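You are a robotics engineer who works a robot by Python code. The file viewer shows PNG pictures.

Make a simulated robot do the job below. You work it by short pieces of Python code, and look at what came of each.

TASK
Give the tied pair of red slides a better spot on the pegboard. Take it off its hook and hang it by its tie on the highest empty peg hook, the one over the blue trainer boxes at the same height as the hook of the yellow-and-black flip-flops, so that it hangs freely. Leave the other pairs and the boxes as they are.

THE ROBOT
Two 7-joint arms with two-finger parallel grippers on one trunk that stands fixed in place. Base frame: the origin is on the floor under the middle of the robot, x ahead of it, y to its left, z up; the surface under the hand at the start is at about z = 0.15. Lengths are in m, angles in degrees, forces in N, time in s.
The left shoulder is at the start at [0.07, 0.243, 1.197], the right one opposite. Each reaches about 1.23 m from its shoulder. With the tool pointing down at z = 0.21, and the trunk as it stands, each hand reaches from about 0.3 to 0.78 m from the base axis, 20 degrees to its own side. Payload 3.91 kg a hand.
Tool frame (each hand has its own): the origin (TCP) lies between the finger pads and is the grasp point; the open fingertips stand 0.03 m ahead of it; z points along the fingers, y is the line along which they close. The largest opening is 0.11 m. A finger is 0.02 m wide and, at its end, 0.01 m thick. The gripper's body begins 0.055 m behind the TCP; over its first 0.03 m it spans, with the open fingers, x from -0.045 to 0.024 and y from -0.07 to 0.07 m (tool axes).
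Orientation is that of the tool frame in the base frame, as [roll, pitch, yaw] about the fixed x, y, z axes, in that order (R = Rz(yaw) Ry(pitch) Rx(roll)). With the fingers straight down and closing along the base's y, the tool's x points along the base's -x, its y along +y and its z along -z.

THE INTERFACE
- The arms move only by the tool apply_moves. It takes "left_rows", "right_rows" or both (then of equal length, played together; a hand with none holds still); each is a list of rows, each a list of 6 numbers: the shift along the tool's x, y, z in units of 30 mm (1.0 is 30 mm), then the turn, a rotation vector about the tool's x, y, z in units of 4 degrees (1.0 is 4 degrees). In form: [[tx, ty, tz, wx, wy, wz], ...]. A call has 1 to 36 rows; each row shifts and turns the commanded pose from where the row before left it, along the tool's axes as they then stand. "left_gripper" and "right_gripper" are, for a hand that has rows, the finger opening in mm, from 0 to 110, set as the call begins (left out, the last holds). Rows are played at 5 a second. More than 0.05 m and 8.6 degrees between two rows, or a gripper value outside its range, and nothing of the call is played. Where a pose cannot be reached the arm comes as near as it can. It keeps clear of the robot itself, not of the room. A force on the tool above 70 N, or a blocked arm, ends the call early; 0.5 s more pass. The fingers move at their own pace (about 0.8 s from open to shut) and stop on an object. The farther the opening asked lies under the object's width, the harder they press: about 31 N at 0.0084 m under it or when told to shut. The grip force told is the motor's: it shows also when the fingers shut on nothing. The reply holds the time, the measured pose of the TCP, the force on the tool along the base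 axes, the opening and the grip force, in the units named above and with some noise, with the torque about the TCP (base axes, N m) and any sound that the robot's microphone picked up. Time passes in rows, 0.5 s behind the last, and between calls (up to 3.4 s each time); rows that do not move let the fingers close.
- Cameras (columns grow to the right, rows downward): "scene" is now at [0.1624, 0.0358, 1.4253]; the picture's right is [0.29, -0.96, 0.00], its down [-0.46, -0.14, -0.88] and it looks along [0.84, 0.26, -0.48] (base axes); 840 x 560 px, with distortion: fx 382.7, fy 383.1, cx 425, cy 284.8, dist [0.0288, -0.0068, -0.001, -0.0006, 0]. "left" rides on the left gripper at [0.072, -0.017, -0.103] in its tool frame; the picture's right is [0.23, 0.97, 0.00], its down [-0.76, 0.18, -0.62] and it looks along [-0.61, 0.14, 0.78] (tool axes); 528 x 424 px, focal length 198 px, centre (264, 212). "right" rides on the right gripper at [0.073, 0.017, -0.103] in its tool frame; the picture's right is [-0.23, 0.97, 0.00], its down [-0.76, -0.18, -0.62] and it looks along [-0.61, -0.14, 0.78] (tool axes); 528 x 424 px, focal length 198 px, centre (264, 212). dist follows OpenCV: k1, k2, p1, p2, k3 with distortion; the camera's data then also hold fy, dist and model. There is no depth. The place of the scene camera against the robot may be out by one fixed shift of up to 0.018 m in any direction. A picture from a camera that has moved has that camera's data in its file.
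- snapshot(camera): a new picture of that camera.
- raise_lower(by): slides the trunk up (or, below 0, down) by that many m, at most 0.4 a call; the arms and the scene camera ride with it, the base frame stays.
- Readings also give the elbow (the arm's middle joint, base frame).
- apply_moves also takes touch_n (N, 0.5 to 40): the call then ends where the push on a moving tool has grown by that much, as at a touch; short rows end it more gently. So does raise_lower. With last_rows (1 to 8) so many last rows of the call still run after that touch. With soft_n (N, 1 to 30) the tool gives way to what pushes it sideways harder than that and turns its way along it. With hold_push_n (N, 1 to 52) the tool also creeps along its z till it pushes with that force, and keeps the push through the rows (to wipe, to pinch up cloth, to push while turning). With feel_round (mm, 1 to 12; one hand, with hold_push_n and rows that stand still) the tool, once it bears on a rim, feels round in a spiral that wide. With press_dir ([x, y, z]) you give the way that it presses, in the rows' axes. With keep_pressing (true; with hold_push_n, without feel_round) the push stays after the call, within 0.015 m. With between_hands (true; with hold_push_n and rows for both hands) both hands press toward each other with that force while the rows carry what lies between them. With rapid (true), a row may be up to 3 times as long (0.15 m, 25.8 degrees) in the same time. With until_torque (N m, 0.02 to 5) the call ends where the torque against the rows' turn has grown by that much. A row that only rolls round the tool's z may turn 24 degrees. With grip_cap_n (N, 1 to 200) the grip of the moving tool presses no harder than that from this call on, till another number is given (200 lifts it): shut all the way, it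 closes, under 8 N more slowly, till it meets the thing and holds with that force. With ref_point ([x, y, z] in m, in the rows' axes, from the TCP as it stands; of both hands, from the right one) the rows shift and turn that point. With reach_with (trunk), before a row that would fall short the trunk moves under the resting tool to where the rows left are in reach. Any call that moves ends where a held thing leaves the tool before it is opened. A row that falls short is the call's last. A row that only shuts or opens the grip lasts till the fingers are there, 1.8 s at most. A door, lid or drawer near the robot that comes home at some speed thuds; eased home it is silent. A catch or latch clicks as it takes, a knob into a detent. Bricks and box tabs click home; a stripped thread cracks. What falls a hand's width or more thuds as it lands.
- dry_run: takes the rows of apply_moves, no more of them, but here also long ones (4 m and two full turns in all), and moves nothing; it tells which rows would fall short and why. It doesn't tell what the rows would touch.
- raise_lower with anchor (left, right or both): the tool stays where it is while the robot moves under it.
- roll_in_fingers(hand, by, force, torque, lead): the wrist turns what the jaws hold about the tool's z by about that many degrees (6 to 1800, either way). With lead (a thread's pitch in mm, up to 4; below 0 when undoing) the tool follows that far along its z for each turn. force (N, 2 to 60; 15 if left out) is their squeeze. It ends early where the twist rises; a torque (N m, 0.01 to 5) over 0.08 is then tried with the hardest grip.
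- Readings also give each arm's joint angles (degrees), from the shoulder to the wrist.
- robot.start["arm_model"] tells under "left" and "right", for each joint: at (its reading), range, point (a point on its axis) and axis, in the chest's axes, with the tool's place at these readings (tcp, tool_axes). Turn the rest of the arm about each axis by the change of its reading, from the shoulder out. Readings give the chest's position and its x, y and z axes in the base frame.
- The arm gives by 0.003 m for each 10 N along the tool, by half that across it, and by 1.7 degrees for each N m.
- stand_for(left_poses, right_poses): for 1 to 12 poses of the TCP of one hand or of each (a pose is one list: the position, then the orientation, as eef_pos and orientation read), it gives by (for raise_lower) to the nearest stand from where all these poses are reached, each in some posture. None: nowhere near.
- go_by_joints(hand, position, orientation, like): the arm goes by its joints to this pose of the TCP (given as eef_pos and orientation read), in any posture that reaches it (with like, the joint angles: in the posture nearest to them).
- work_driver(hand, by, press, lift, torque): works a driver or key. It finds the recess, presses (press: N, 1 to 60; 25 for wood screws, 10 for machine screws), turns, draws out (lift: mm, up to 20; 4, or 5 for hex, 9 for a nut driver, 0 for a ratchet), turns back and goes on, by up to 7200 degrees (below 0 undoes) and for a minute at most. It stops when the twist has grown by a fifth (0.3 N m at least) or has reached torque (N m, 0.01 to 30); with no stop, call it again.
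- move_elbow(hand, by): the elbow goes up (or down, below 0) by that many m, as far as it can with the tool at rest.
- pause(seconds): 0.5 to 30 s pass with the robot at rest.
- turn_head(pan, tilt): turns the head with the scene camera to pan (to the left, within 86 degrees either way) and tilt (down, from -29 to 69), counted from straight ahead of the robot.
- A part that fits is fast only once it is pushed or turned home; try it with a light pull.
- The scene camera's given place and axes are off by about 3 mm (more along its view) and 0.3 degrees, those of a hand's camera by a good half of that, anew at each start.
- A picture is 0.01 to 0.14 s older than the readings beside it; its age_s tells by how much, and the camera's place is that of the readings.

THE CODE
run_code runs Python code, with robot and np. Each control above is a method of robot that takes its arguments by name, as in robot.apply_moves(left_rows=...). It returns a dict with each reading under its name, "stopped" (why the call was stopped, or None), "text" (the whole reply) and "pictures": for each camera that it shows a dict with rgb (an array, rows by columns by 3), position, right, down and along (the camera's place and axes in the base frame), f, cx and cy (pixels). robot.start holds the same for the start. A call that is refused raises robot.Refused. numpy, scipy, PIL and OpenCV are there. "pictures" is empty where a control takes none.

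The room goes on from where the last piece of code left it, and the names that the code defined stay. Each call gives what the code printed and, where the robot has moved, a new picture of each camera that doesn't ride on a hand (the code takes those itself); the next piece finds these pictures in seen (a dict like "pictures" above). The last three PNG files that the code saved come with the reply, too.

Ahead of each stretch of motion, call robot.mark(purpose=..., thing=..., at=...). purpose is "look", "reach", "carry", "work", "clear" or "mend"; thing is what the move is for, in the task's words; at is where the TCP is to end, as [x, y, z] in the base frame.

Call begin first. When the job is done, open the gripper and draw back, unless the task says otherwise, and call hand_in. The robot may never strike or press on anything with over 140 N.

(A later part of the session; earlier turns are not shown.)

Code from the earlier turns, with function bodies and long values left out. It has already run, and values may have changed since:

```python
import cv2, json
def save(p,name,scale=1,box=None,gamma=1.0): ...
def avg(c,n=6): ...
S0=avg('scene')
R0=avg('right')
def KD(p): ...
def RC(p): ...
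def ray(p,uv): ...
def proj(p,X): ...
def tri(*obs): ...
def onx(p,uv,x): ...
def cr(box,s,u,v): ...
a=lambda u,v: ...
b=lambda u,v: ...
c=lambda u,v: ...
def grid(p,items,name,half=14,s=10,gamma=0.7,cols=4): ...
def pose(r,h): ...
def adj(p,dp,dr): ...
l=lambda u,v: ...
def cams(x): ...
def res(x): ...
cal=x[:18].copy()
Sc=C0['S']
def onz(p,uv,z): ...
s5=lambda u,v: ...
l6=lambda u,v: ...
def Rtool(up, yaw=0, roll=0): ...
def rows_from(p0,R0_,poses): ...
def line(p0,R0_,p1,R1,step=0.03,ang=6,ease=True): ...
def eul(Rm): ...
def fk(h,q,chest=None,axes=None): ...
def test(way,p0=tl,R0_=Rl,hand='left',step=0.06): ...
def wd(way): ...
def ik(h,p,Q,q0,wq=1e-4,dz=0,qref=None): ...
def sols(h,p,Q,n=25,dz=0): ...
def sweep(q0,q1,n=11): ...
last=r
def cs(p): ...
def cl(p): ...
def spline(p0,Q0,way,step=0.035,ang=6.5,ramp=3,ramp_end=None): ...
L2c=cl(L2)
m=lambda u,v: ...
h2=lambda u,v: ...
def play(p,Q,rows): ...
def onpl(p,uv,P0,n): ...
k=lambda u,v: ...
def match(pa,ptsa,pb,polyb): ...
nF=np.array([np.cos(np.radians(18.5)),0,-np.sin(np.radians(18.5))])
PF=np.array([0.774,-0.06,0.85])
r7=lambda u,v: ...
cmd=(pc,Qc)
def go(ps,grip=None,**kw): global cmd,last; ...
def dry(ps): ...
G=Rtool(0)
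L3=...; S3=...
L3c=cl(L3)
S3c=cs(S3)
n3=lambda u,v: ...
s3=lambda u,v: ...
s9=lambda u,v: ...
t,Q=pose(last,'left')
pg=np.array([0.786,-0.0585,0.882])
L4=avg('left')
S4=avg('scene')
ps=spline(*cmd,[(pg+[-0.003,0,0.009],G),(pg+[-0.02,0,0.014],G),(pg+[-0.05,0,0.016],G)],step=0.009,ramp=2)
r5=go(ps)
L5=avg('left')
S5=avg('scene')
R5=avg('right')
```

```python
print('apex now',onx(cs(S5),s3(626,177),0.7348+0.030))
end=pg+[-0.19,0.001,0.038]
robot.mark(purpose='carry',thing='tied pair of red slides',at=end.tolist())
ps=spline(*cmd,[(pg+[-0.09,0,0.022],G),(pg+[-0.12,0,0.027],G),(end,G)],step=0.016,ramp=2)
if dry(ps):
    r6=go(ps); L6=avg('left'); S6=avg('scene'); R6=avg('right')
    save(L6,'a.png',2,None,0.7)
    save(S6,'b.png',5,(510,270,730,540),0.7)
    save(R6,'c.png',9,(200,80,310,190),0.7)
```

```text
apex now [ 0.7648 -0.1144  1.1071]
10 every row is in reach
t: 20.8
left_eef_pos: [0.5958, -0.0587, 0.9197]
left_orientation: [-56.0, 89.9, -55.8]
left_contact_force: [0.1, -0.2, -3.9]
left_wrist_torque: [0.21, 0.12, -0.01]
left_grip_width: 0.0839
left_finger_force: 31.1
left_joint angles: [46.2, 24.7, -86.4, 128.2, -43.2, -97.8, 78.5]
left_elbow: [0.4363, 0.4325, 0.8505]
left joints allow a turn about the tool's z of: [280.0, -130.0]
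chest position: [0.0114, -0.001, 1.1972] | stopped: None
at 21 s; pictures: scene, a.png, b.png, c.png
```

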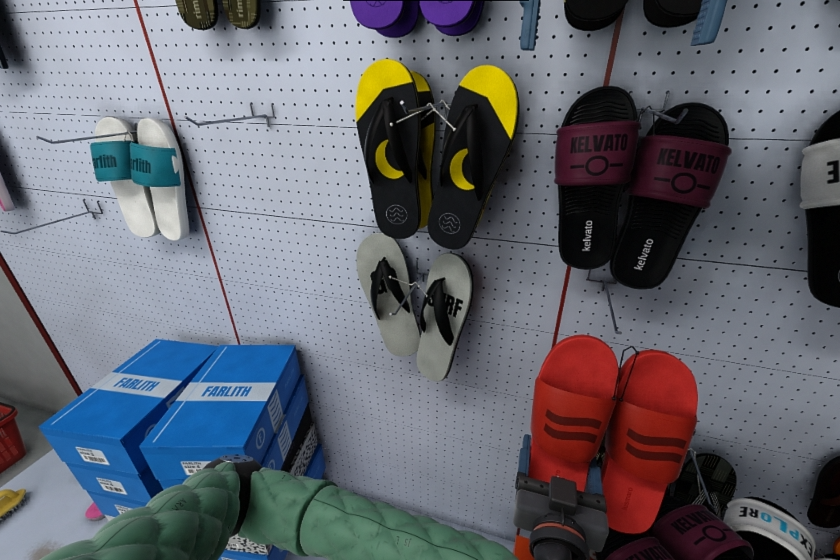

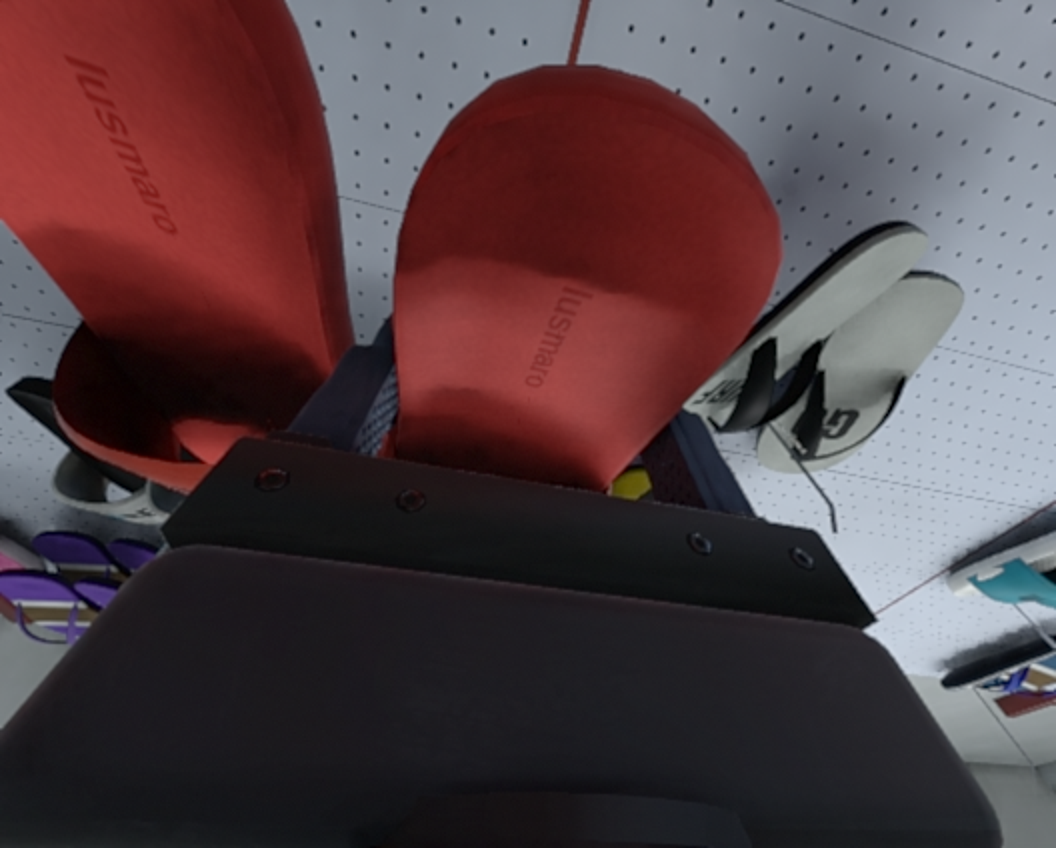

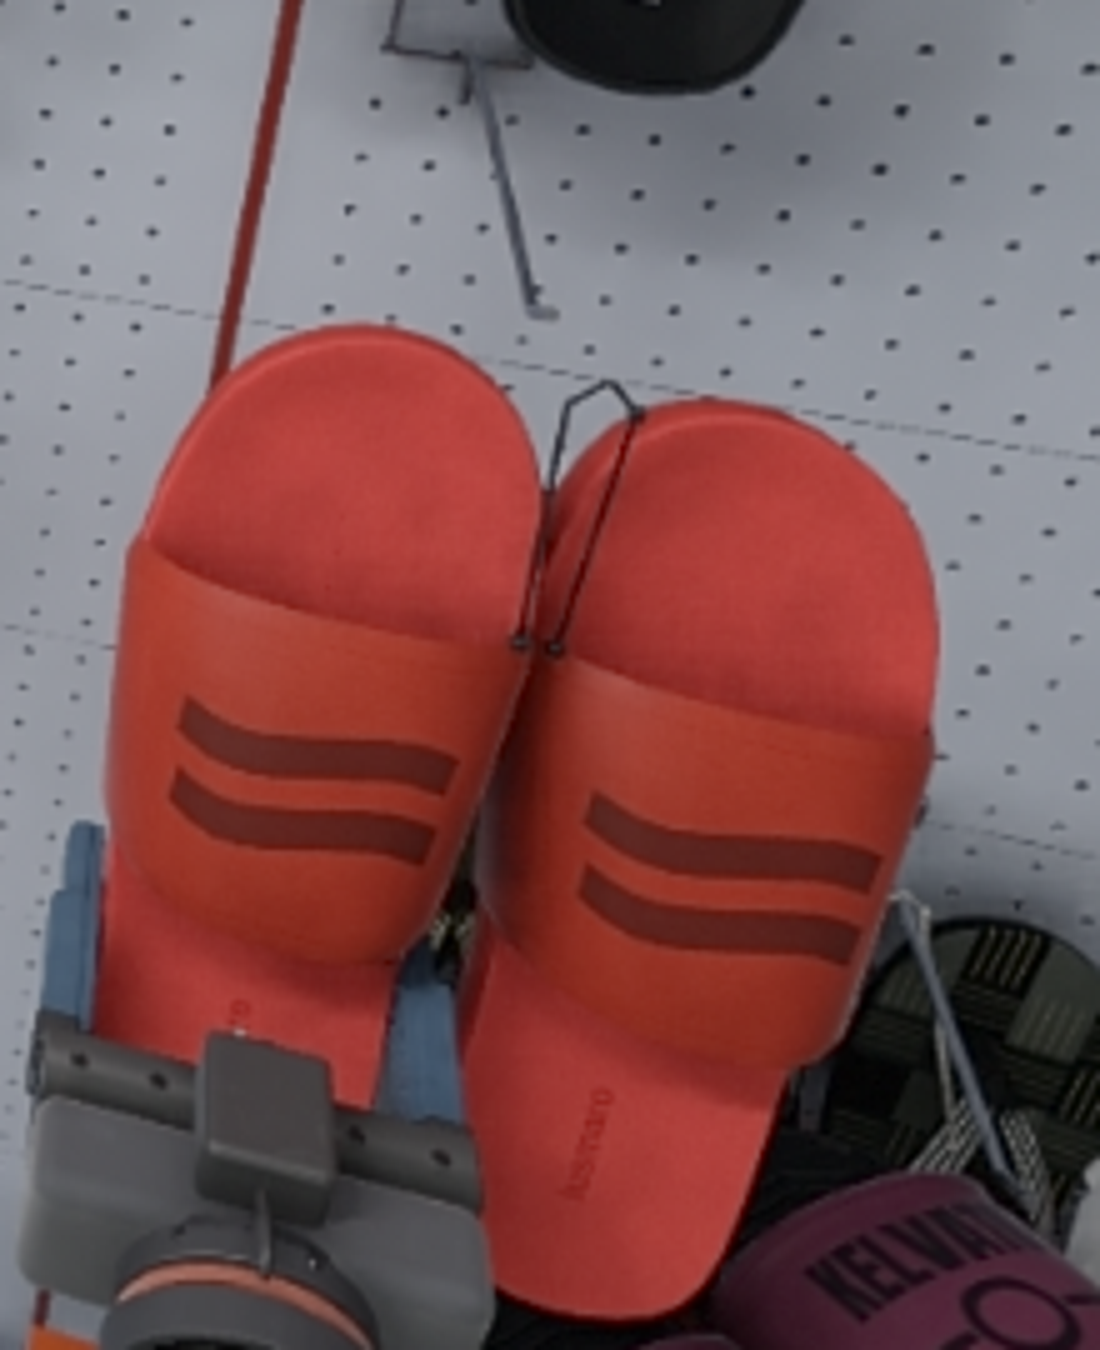

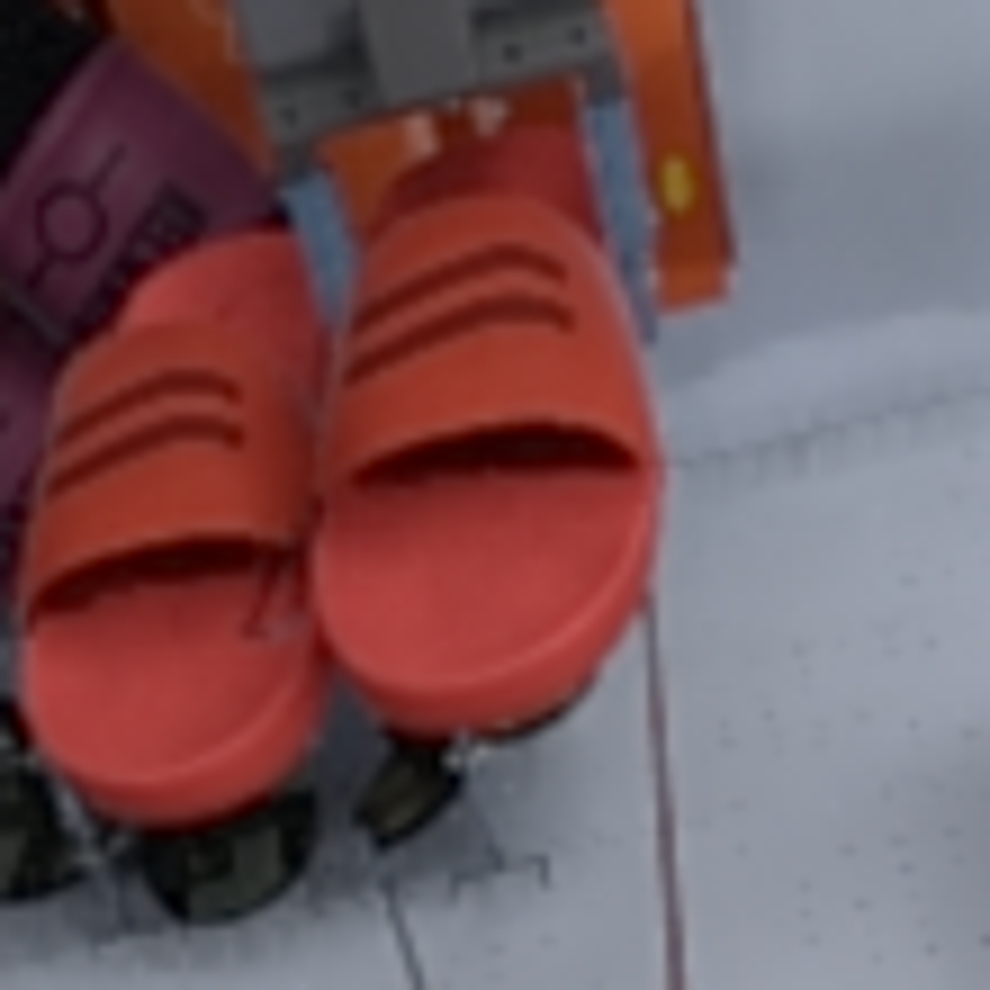

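```python
def crr(p): return adj(p,cal[6:9],cal[9:12])
s6=lambda u,v:cr((510,270),5,u,v); c6=lambda u,v:cr((200,80),9,u,v); c5=lambda u,v:cr((210,120),9,u,v)
t6=np.array(r6['left_eef_pos']); t5=np.array(r5['left_eef_pos'])
for nm,o in {'R shoulder':[(cs(S6),s6(637,415)),(crr(R6),c6(246,634))],'apex':[(cs(S6),s6(608,382)),(crr(R6),c6(275,640))],
 'Lstripe1 outer':[(cs(S6),s6(184,712)),(crr(R6),c6(574,323))],'Lstripe1 inner':[(cs(S6),s6(452,780)),(crr(R6),c6(347,374))],
 'Rstripe1 inner':[(cs(S6),s6(589,810)),(crr(R6),c6(243,440))],'Rstripe1 outer':[(cs(S6),s6(876,875)),(crr(R6),c6(45,492))]}.items():
    X,e=tri(*o); print(6,nm,X-t6,e)
for nm,o in {'R shoulder':[(cs(S5),s3(649,204)),(crr(R5),c5(306,664))],
 'Lstripe1 outer':[(cs(S5),s3(285,459)),(crr(R5),c5(571,372))],'Lstripe1 inner':[(cs(S5),s3(501,503)),(crr(R5),c5(380,408))],
 'Rstripe1 inner':[(cs(S5),s3(612,533)),(crr(R5),c5(286,443))],'Rstripe1 outer':[(cs(S5),s3(840,585)),(crr(R5),c5(113,478))]}.items():
    X,e=tri(*o); print(5,nm,X-t5,e)
def flow(A,B,pts,h=12):
    out=[]
    for u,v in pts:
        T=A['rgb'][v-h:v+h,u-h:u+h,0].astype(np.float32); I=B['rgb'][...,0].astype(np.float32)
        T=T-cv2.GaussianBlur(A['rgb'][...,0].astype(np.float32),(0,0),3)[v-h:v+h,u-h:u+h]; I=I-cv2.GaussianBlur(I,(0,0),3)
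        M=np.array([[1,0,u-h],[0,1,v-h]],np.float32)
        try:
            cc,M=cv2.findTransformECC(T,I,M,cv2.MOTION_TRANSLATION,(3,100,1e-5),None,3); out.append((round(float(M[0,2]-u+h),2),round(float(M[1,2]-v+h),2),round(cc,2)))
        except Exception as e: out.append(None)
    return out
fp=[(45,40),(78,105),(286,152),(270,185)]
print(flow(L4,L5,fp));print(flow(L5,L6,fp))
ov=np.dstack([L5['rgb'][...,0],L6['rgb'][...,0],L6['rgb'][...,0]]); save(ov,'a.png',3,(0,0,420,270),0.7)
```

```text
6 R shoulder [ 0.0312 -0.0634  0.1986] [array([-0.3, -0. ]), array([-0.1,  0. ])]
6 apex [ 0.0317 -0.0545  0.2069] [array([-0.5, -0. ]), array([-0.2,  0. ])]
6 Lstripe1 outer [-0.0014  0.0337  0.0961] [array([-0.5, -0.1]), array([-0.3,  0. ])]
6 Lstripe1 inner [-0.0025 -0.0363  0.0935] [array([-0.8, -0.2]), array([-0.4,  0. ])]
6 Rstripe1 inner [ 0.0118 -0.0759  0.0792] [array([-0.3, -0.1]), array([-0.1,  0. ])]
6 Rstripe1 outer [ 0.0129 -0.1446  0.0771] [array([-1.2, -0.2]), array([-0.5,  0. ])]
5 R shoulder [ 0.0335 -0.0661  0.1985] [array([0.2, 0. ]), array([ 0.1, -0. ])]
5 Lstripe1 outer [-0.0003  0.0321  0.0966] [array([-0., -0.]), array([-0.,  0.])]
5 Lstripe1 inner [-0.002  -0.0374  0.0958] [array([-0.4, -0.1]), array([-0.2,  0. ])]
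5 Rstripe1 inner [ 0.0094 -0.0764  0.0827] [array([0., 0.]), array([ 0., -0.])]
5 Rstripe1 outer [ 0.0108 -0.1462  0.0773] [array([-0.5, -0.1]), array([-0.2,  0. ])]
[(-0.02, -0.22, 0.99), (0.05, -0.34, 0.98), (0.4, -0.99, 0.68), (-0.01, 0.08, 0.99)]
[(0.87, -0.55, 0.98), (0.95, -1.19, 0.95), None, (0.01, 0.02, 0.98)]
at 21 s; pictures: a.png
```

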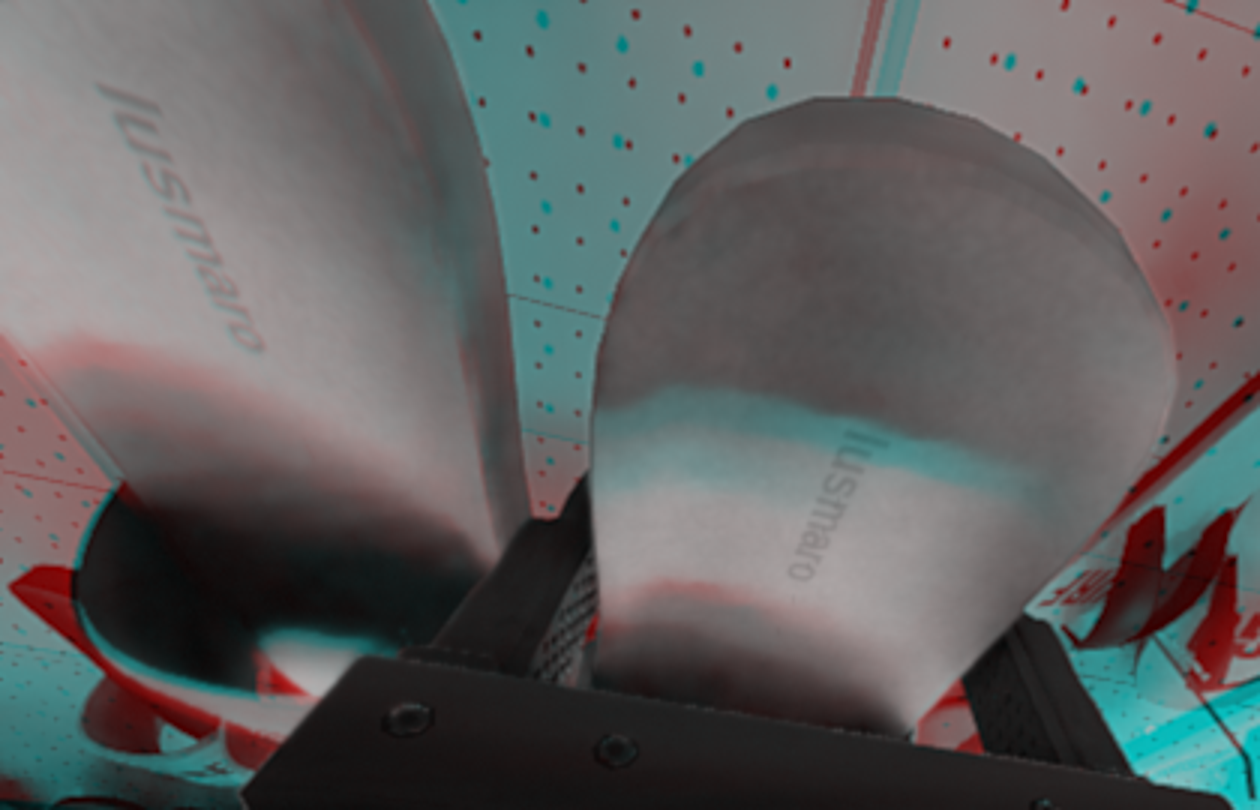

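```python
off=np.array([0.031,-0.055,0.207]); tip=np.array([0.701,0.580,1.373])
pre=tip+[-0.04,0,0.018]-off; print(pre)
way=[([0.583,0.06,0.908],G),([0.58,0.25,0.90],G),([0.58,0.44,0.975],G),([0.585,0.59,1.115],G),([0.602,0.63,1.172],G),(pre,G)]
ps=spline(*cmd,way,step=0.032,ramp=4,ramp_end=6); print(wd(ps))
if dry(ps):
    robot.mark(purpose='carry',thing='tied pair of red slides',at=pre.tolist())
    r7=go(ps); L7=avg('left'); S7=avg('scene')
    save(L7,'a.png',2,None,0.7)
    save(S7,'b.png',6,(110,70,290,250),0.7)
    print(flow(L6,L7,fp)); print(proj(cs(S7),np.array(r7['left_eef_pos'])+off))
```

```text
[0.63  0.635 1.184]
[0.524, 0.515, 0.503, 0.487, 0.473, 0.462, 0.453, 0.446, 0.441, 0.438, 0.437, 0.436, 0.435, 0.434, 0.432, 0.432, 0.434, 0.438, 0.442, 0.447, 0.453, 0.461, 0.469, 0.48, 0.492, 0.505, 0.517, 0.528, 0.536, 0.539]
30 every row is in reach
t: 27.9
left_eef_pos: [0.6308, 0.6345, 1.1835]
left_orientation: [-106.7, 90.0, -106.5]
left_contact_force: [-0.4, -0.8, -2.2]
left_wrist_torque: [0.14, 0.08, -0.01]
left_grip_width: 0.0839
left_finger_force: 30.6
left_joint angles: [51.8, 109.6, -61.4, 127.2, -27.9, -24.5, 125.1]
left_elbow: [-0.037, 0.7617, 1.3069]
left joints allow a turn about the tool's z of: [350.0, -150.0]
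chest position: [0.0077, 0.0061, 1.1955] | stopped: None
[(0.51, -0.09, 0.99), (0.35, -0.28, 0.98), (0.15, -0.22, 0.82), (-0.03, -0.02, 0.94)]
[164.4418 105.0771]
at 28 s; pictures: scene, a.png, b.png
```

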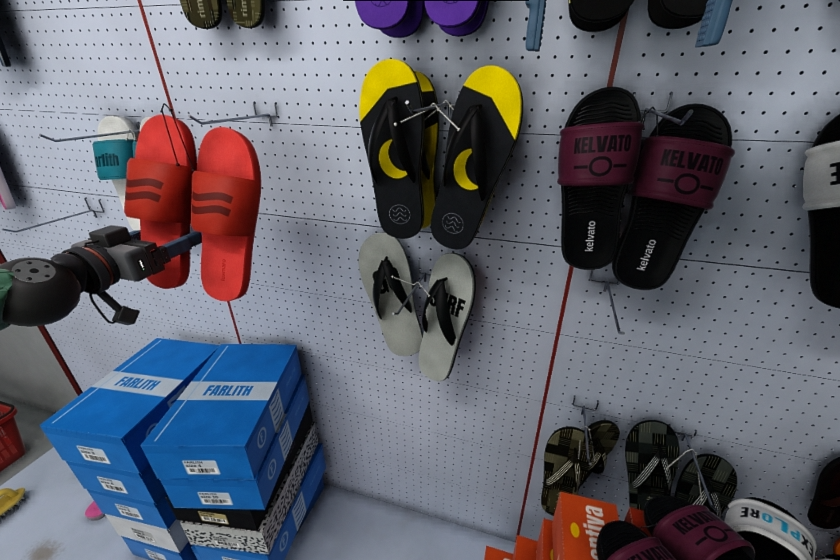

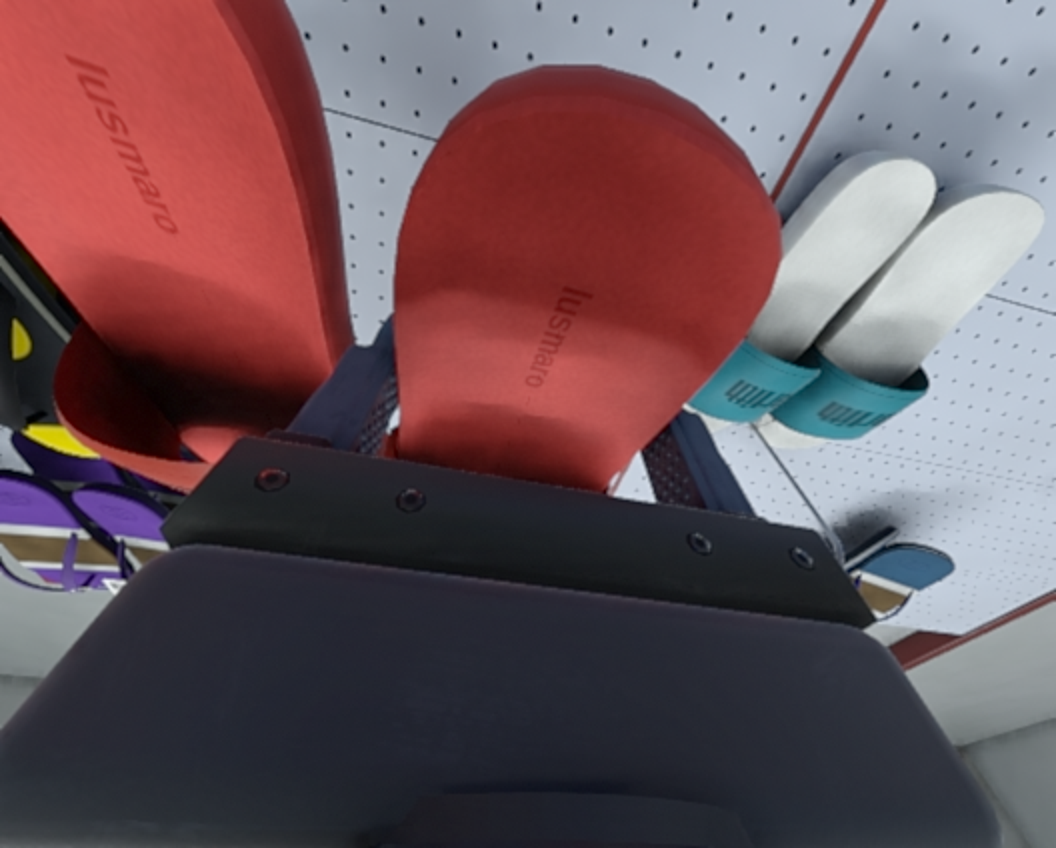

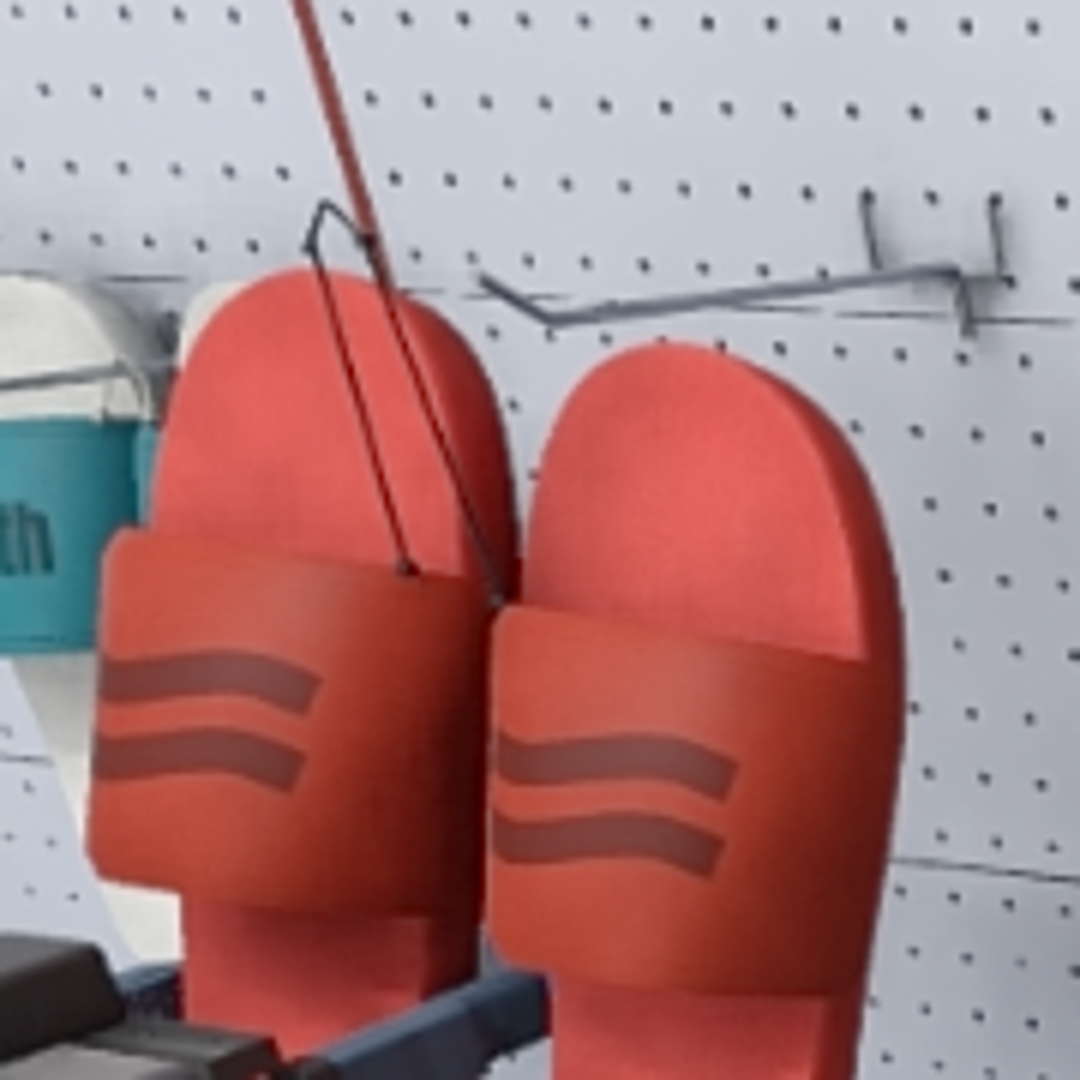

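```python
s7=lambda u,v:cr((110,70),6,u,v)
def inhand(p,r_,rref):
    t,Q=pose(r_,'left'); t2,Q2=pose(rref,'left'); M=Q2@Q.T; q=dict(p)
    q['position']=t2+M@(p['position']-t)
    for k_ in ('right','down','along'): q[k_]=M@p[k_]
    return q
S7c=cs(S7); S6h=inhand(cs(S6),r6,r7); R6h=inhand(crr(R6),r6,r7)
for nm,u6,u7 in [('apex',(608,382),(325,204)),('Lsh',(567,406),(310,247)),('Rsh',(637,415),(368,241)),('Lknot',(518,642),(406,568)),('Rknot',(555,648),(499,600))]:
    print(nm,*tri((S6h,s6(*u6)),(S7c,s7(*u7))))
print('tip proj',proj(S7c,tip),s7(478,275)); print('tip on y=.58',onpl(S7c,s7(478,275),tip,np.array([0,1,0])),onpl(S7c,s7(553,320),tip,np.array([0,1,0])),onpl(S7c,s7(750,296),tip,np.array([0,1,0])),onpl(S7c,s7(950,270),tip,np.array([0,1,0])))
```

```text
apex [0.6609 0.5795 1.3922] [array([ 0.2, -0.4]), array([-0.1,  0.3])]
Lsh [0.6602 0.5872 1.3828] [array([ 0.1, -0.1]), array([-0. ,  0.1])]
Rsh [0.6613 0.5706 1.3838] [array([ 0.4, -0.7]), array([-0.3,  0.7])]
Lknot [0.6553 0.5834 1.3068] [array([ 0.2, -0.5]), array([-0.2,  0.4])]
Rknot [0.668  0.5702 1.2966] [array([ 0.4, -0.8]), array([-0.4,  0.6])]
tip proj [189.3736 115.906 ] (189.16666666666669, 115.33333333333334)
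tip on y=.58 [0.7009 0.58   1.3738] [0.7214 0.58   1.3611] [0.7974 0.58   1.3608] [0.8926 0.58   1.3608]
at 28 s; pictures: none, as the robot has not moved
```

```python
e1=pre+[0.148,0.001,-0.016]
robot.mark(purpose='carry',thing='tied pair of red slides',at=e1.tolist())
ps=spline(*cmd,[(pre+[0.025,0.001,0],G),(pre+[0.05,0.001,-0.002],G),(pre+[0.09,0.001,-0.011],G),(e1,G)],step=0.011,ramp=2)
if dry(ps):
    r8=go(ps+[ps[-1]]*3); L8=avg('left'); S8=avg('scene',10)
    save(L8,'a.png',2,None,0.7)
    save(S8,'b.png',10,(180,85,300,175),0.7)
    print(flow(L7,L8,fp)); print(proj(cs(S8),np.array(r8['left_eef_pos'])+off))
```

```text
15 every row is in reach
t: 31.5
left_eef_pos: [0.7771, 0.6362, 1.1668]
left_orientation: [-91.0, 89.9, -90.9]
left_contact_force: [-0.5, -0.8, -3.1]
left_mean force: [-0.17, -0.15, -2.68]
left_wrist_torque: [0.16, 0.08, 0.0]
left_grip_width: 0.0839
left_finger_force: 30.7
left_joint angles: [43.9, 90.8, -46.7, 112.6, -8.6, -22.5, 98.4]
left_elbow: [0.1014, 0.7855, 1.1981]
left joints allow a turn about the tool's z of: [270.0, -70.0]
chest position: [0.0085, 0.0047, 1.1948] | stopped: None
[None, None, (0.06, -0.02, 0.93), (0.04, 0.11, 0.73)]
[235.6756 109.9476]
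at 32 s; pictures: scene, a.png, b.png
```

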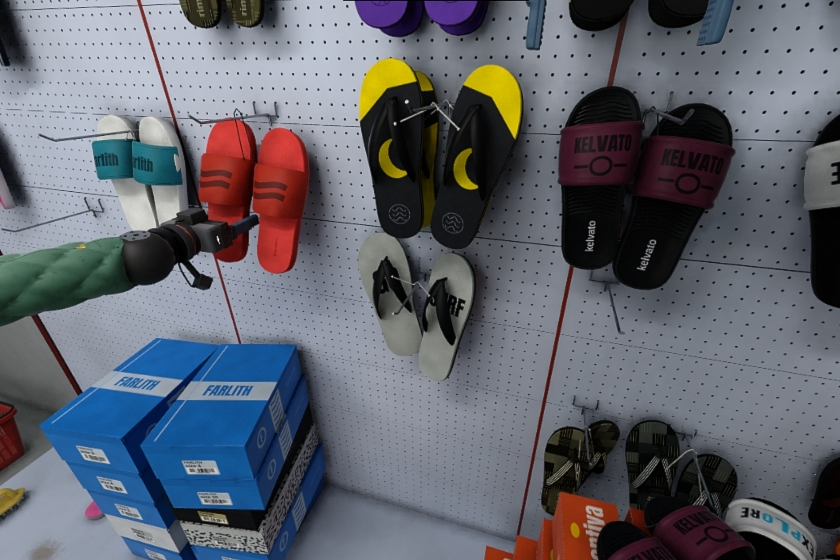

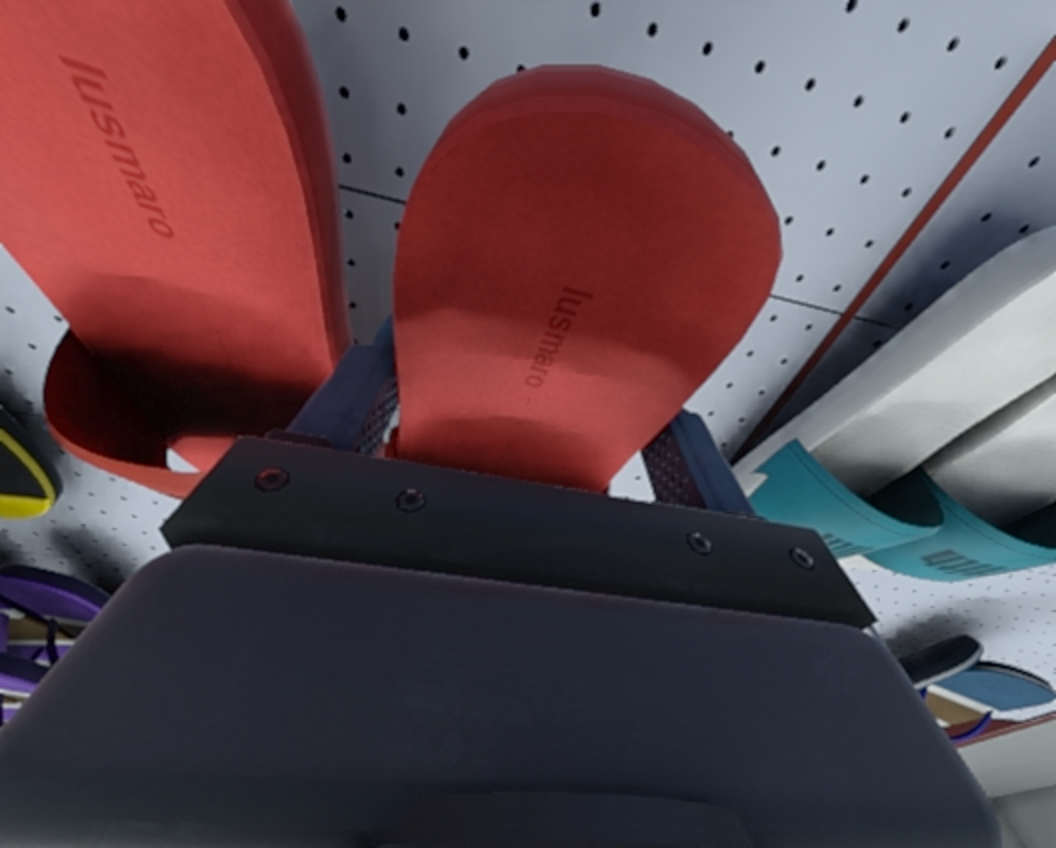

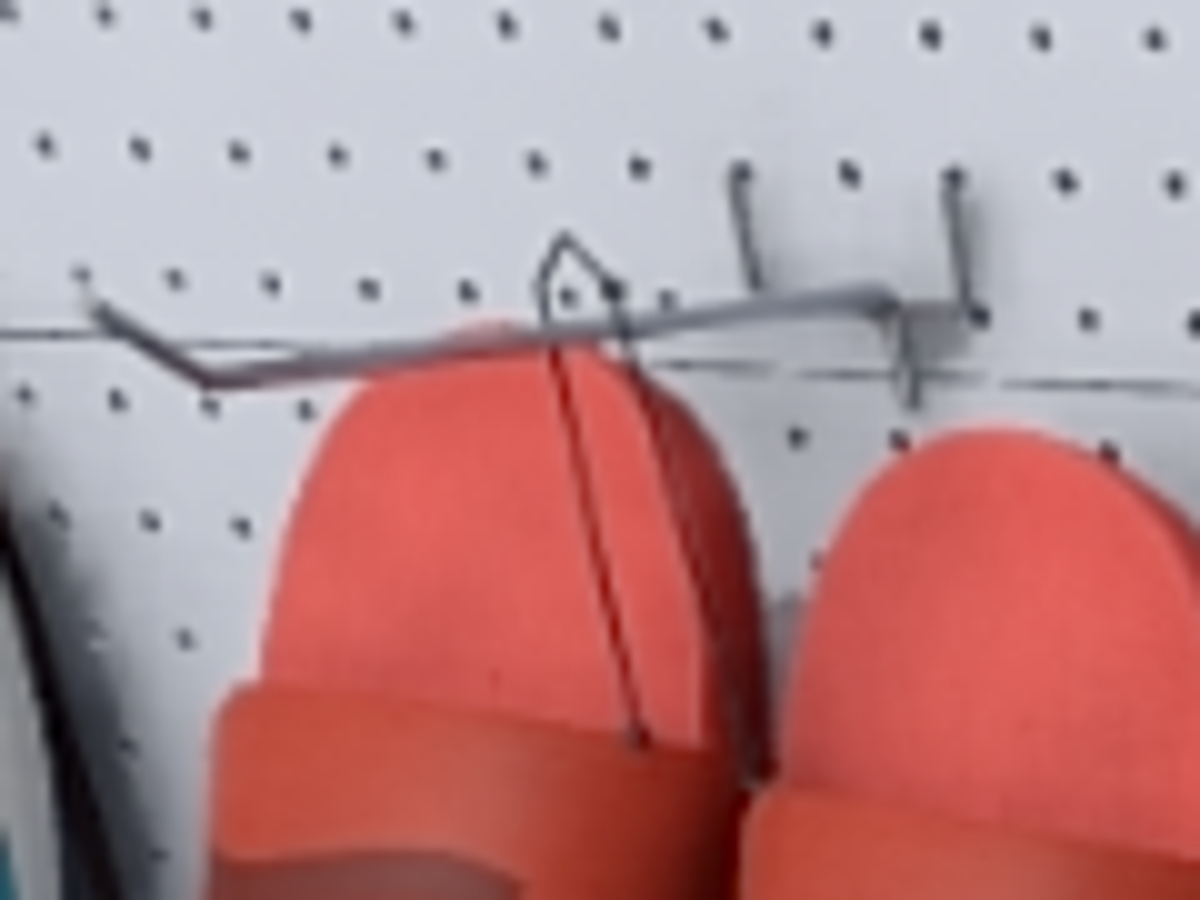

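```python
s8=lambda u,v:cr((180,85),10,u,v); ey=np.array([0,1,0])
ap=onpl(cs(S8),s8(565,237),tip,ey); rd=onpl(cs(S8),s8(585,333),tip,ey); print(ap,rd)
dz=ap[2]-rd[2]-0.004; print(dz)
assert 0.008<dz<0.018
e2=e1+[0,0,-dz]
robot.mark(purpose='carry',thing='tied pair of red slides',at=e2.tolist())
ps=line(*cmd,e2,G,0.003)
r9=go(ps+[ps[-1]]*3); L9=avg('left'); S9=avg('scene',10)
save(L9,'a.png',2,None,0.7)
save(S9,'b.png',10,(180,85,300,175),0.7)
```

```text
[0.8085 0.58   1.3767] [0.8081 0.58   1.3609]
0.011816131735975514
t: 33.4
left_eef_pos: [0.7781, 0.6355, 1.156]
left_orientation: [-80.0, 89.6, -79.8]
left_contact_force: [0.4, 0.4, -2.6]
left_mean force: [-0.56, 0.45, -1.92]
left_wrist_torque: [-0.05, 0.07, 0.02]
left_grip_width: 0.0839
left_finger_force: 30.9
left_joint angles: [43.2, 90.5, -47.1, 112.4, -11.6, -22.7, 101.3]
left_elbow: [0.1044, 0.783, 1.1973]
left joints allow a turn about the tool's z of: [270.0, -70.0]
chest position: [0.0086, 0.0048, 1.1948] | stopped: None
at 33 s; pictures: scene, a.png, b.png
```

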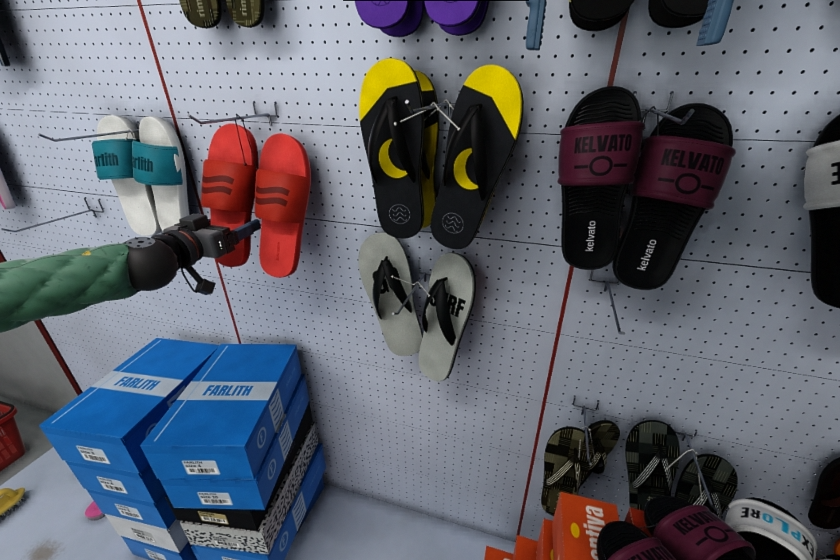

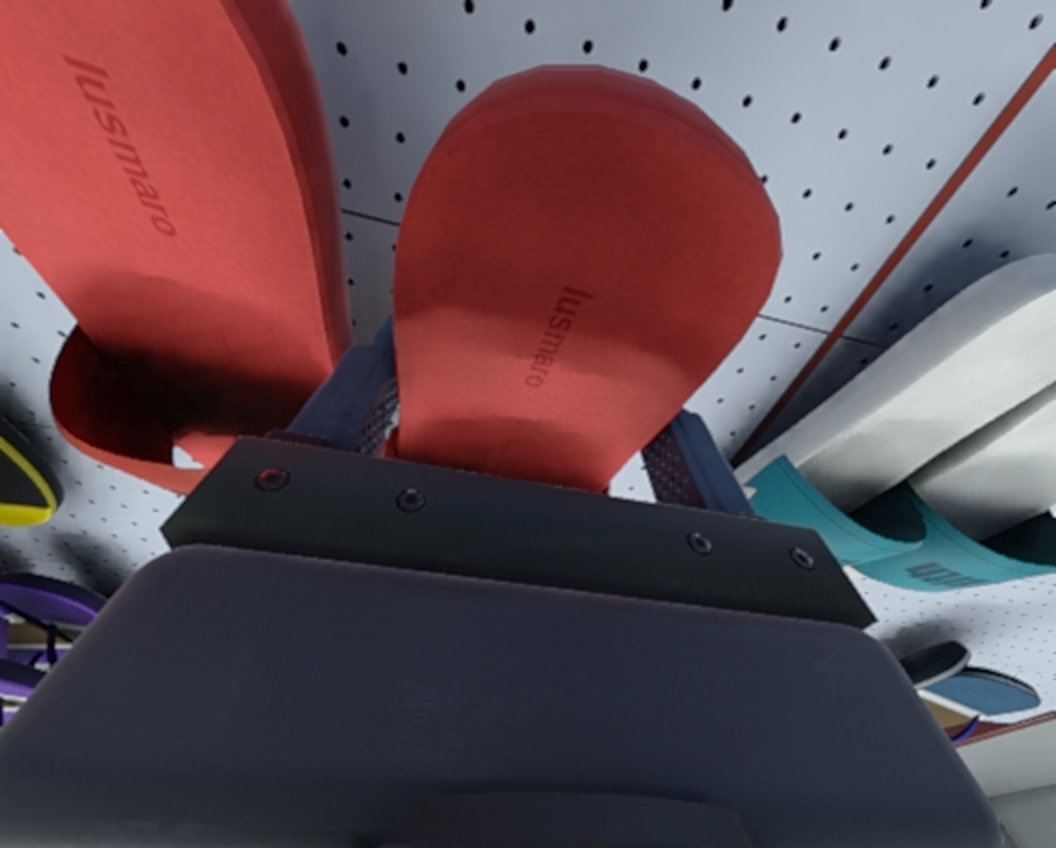

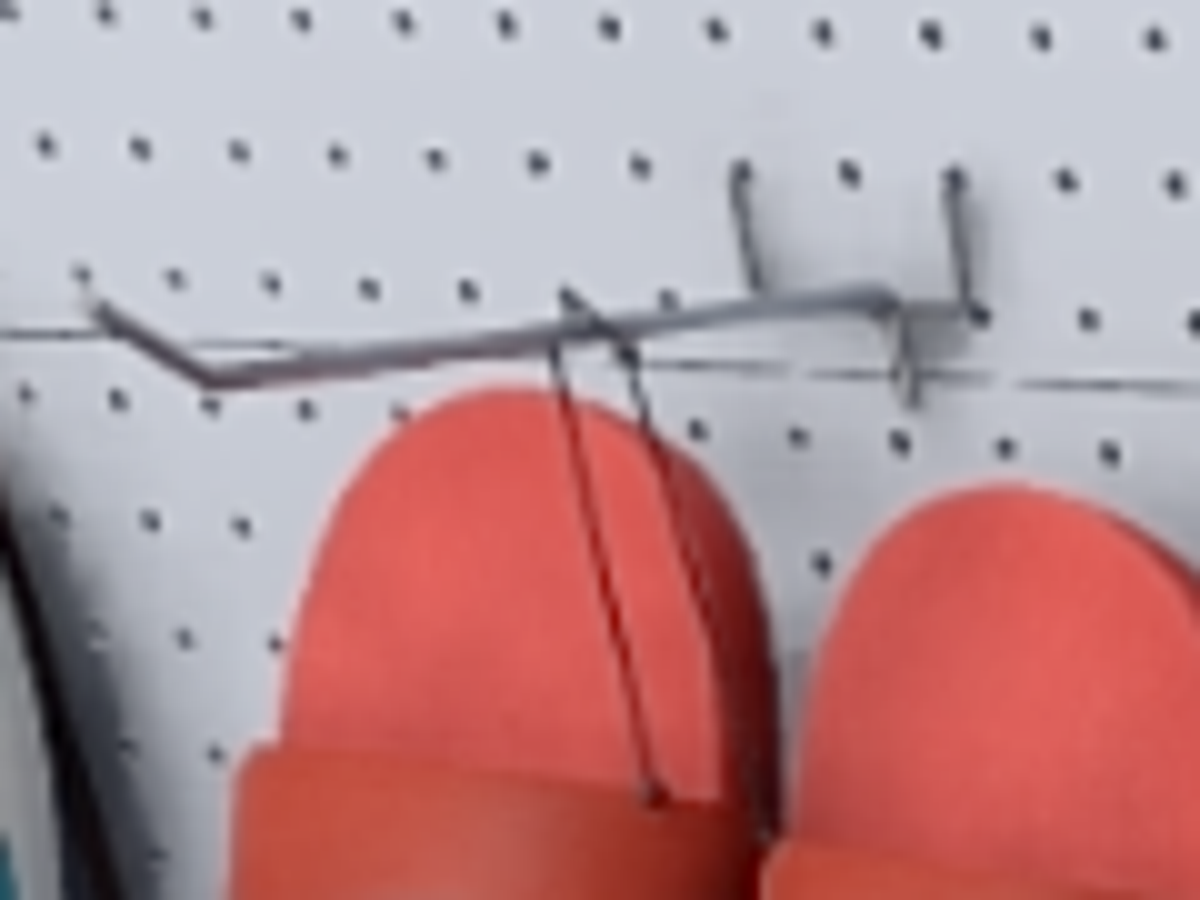

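```python
e3=e2+[-0.19,0,0]
robot.mark(purpose='clear',thing='tied pair of red slides',at=e3.tolist())
ps=[cmd]*4+spline(*cmd,[(e2+[-0.06,0,0],G),(e3,G)],step=0.025,ramp=4,ramp_end=3)
if dry(ps):
    r10=go(ps,grip=96); L10=avg('left'); S10=avg('scene',10)
    save(L10,'a.png',2,None,0.7)
    save(S10,'b.png',5,(160,80,340,300),0.7)
```

```text
15 every row is in reach
t: 37.1
left_eef_pos: [0.5885, 0.635, 1.1578]
left_orientation: [-170.8, 89.9, -170.5]
left_contact_force: [-0.6, -0.1, -0.3]
left_wrist_torque: [-0.01, -0.05, -0.04]
left_grip_width: 0.0958
left_finger_force: 0.0
left_joint angles: [51.2, 113.6, -66.6, 130.4, -39.8, -27.3, 136.0]
left_elbow: [-0.0663, 0.7527, 1.3289]
left joints allow a turn about the tool's z of: [350.0, -160.0]
chest position: [0.0061, 0.0045, 1.196] | stopped: None
at 37 s; pictures: scene, a.png, b.png
```

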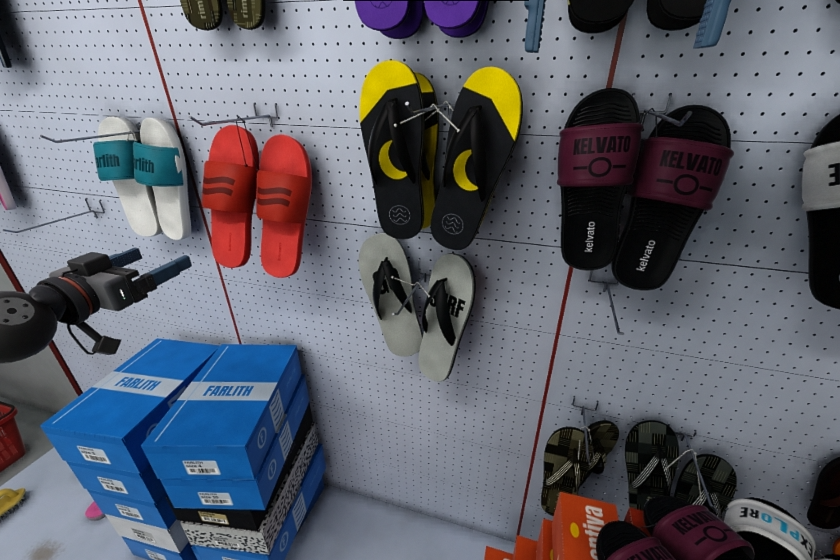

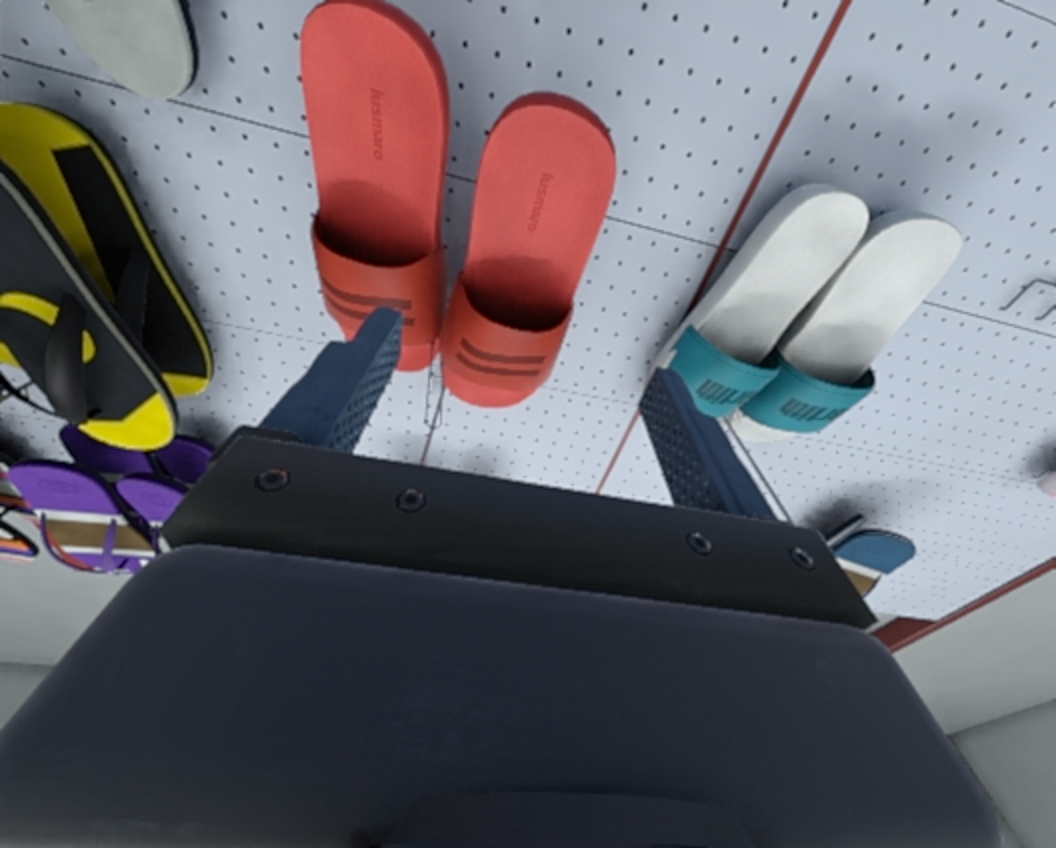

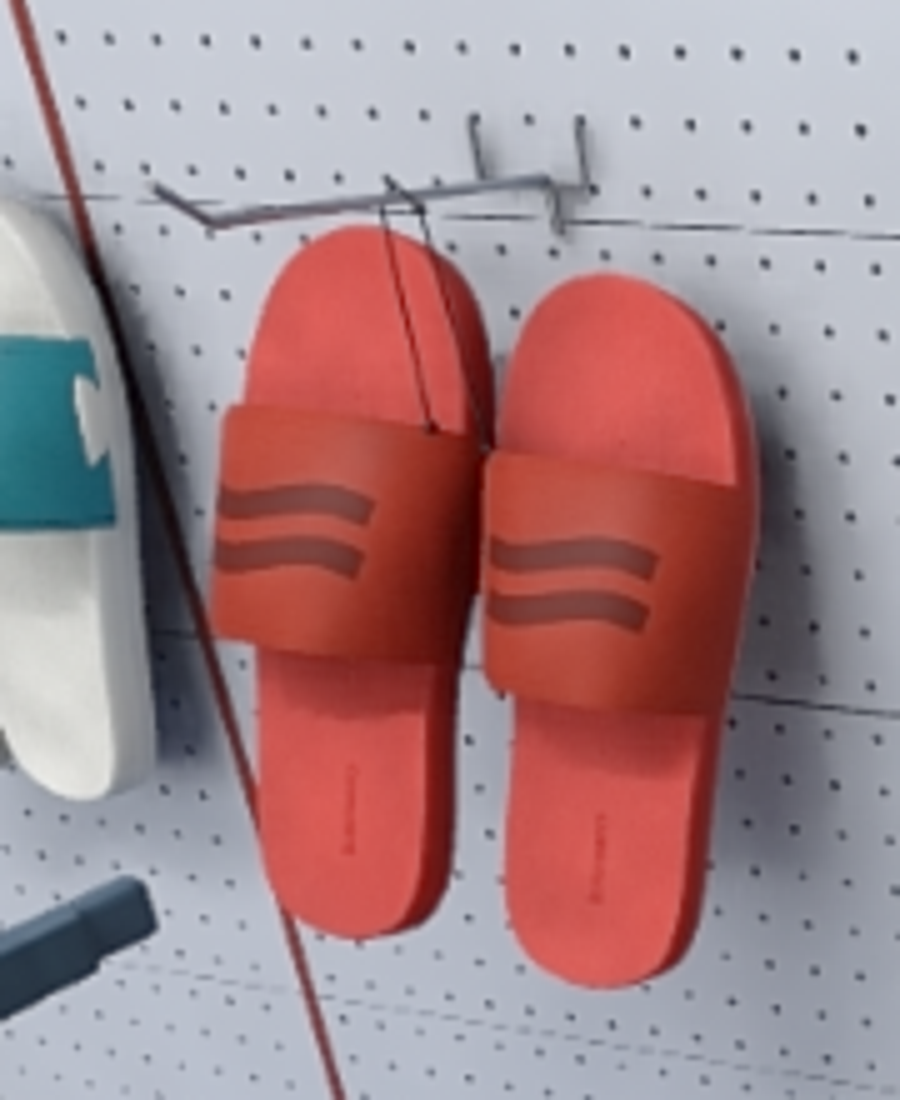

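```python
rp=robot.pause(seconds=1.5)
S11=avg('scene'); L11=avg('left'); R11=avg('right')
print('swing px',flow(L10,L11,[(188,62),(270,100),(250,178)]))
def diff(A,B,name,s):
    a_=A['rgb'].mean(2).astype(np.float32); b_=B['rgb'].mean(2).astype(np.float32)
    cc,M=cv2.findTransformECC(a_,b_,np.eye(3,dtype=np.float32),cv2.MOTION_HOMOGRAPHY,(3,100,1e-6),None,5)
    w=cv2.warpPerspective(b_,M,a_.shape[::-1],flags=cv2.INTER_LINEAR|cv2.WARP_INVERSE_MAP); w*=np.median(a_)/np.median(w)
    save(np.dstack([a_,w,w]),name,s,None,0.7)
diff(S0,S11,'a.png',1.5); diff(R0,R11,'b.png',2)
save(L11,'c.png',10,(180,160,260,240))
```

```text
swing px [(0.37, 0.87, 0.98), (0.06, 0.9, 0.99), (-0.36, 0.35, 0.98)]
at 39 s; pictures: scene, a.png, b.png, c.png
```

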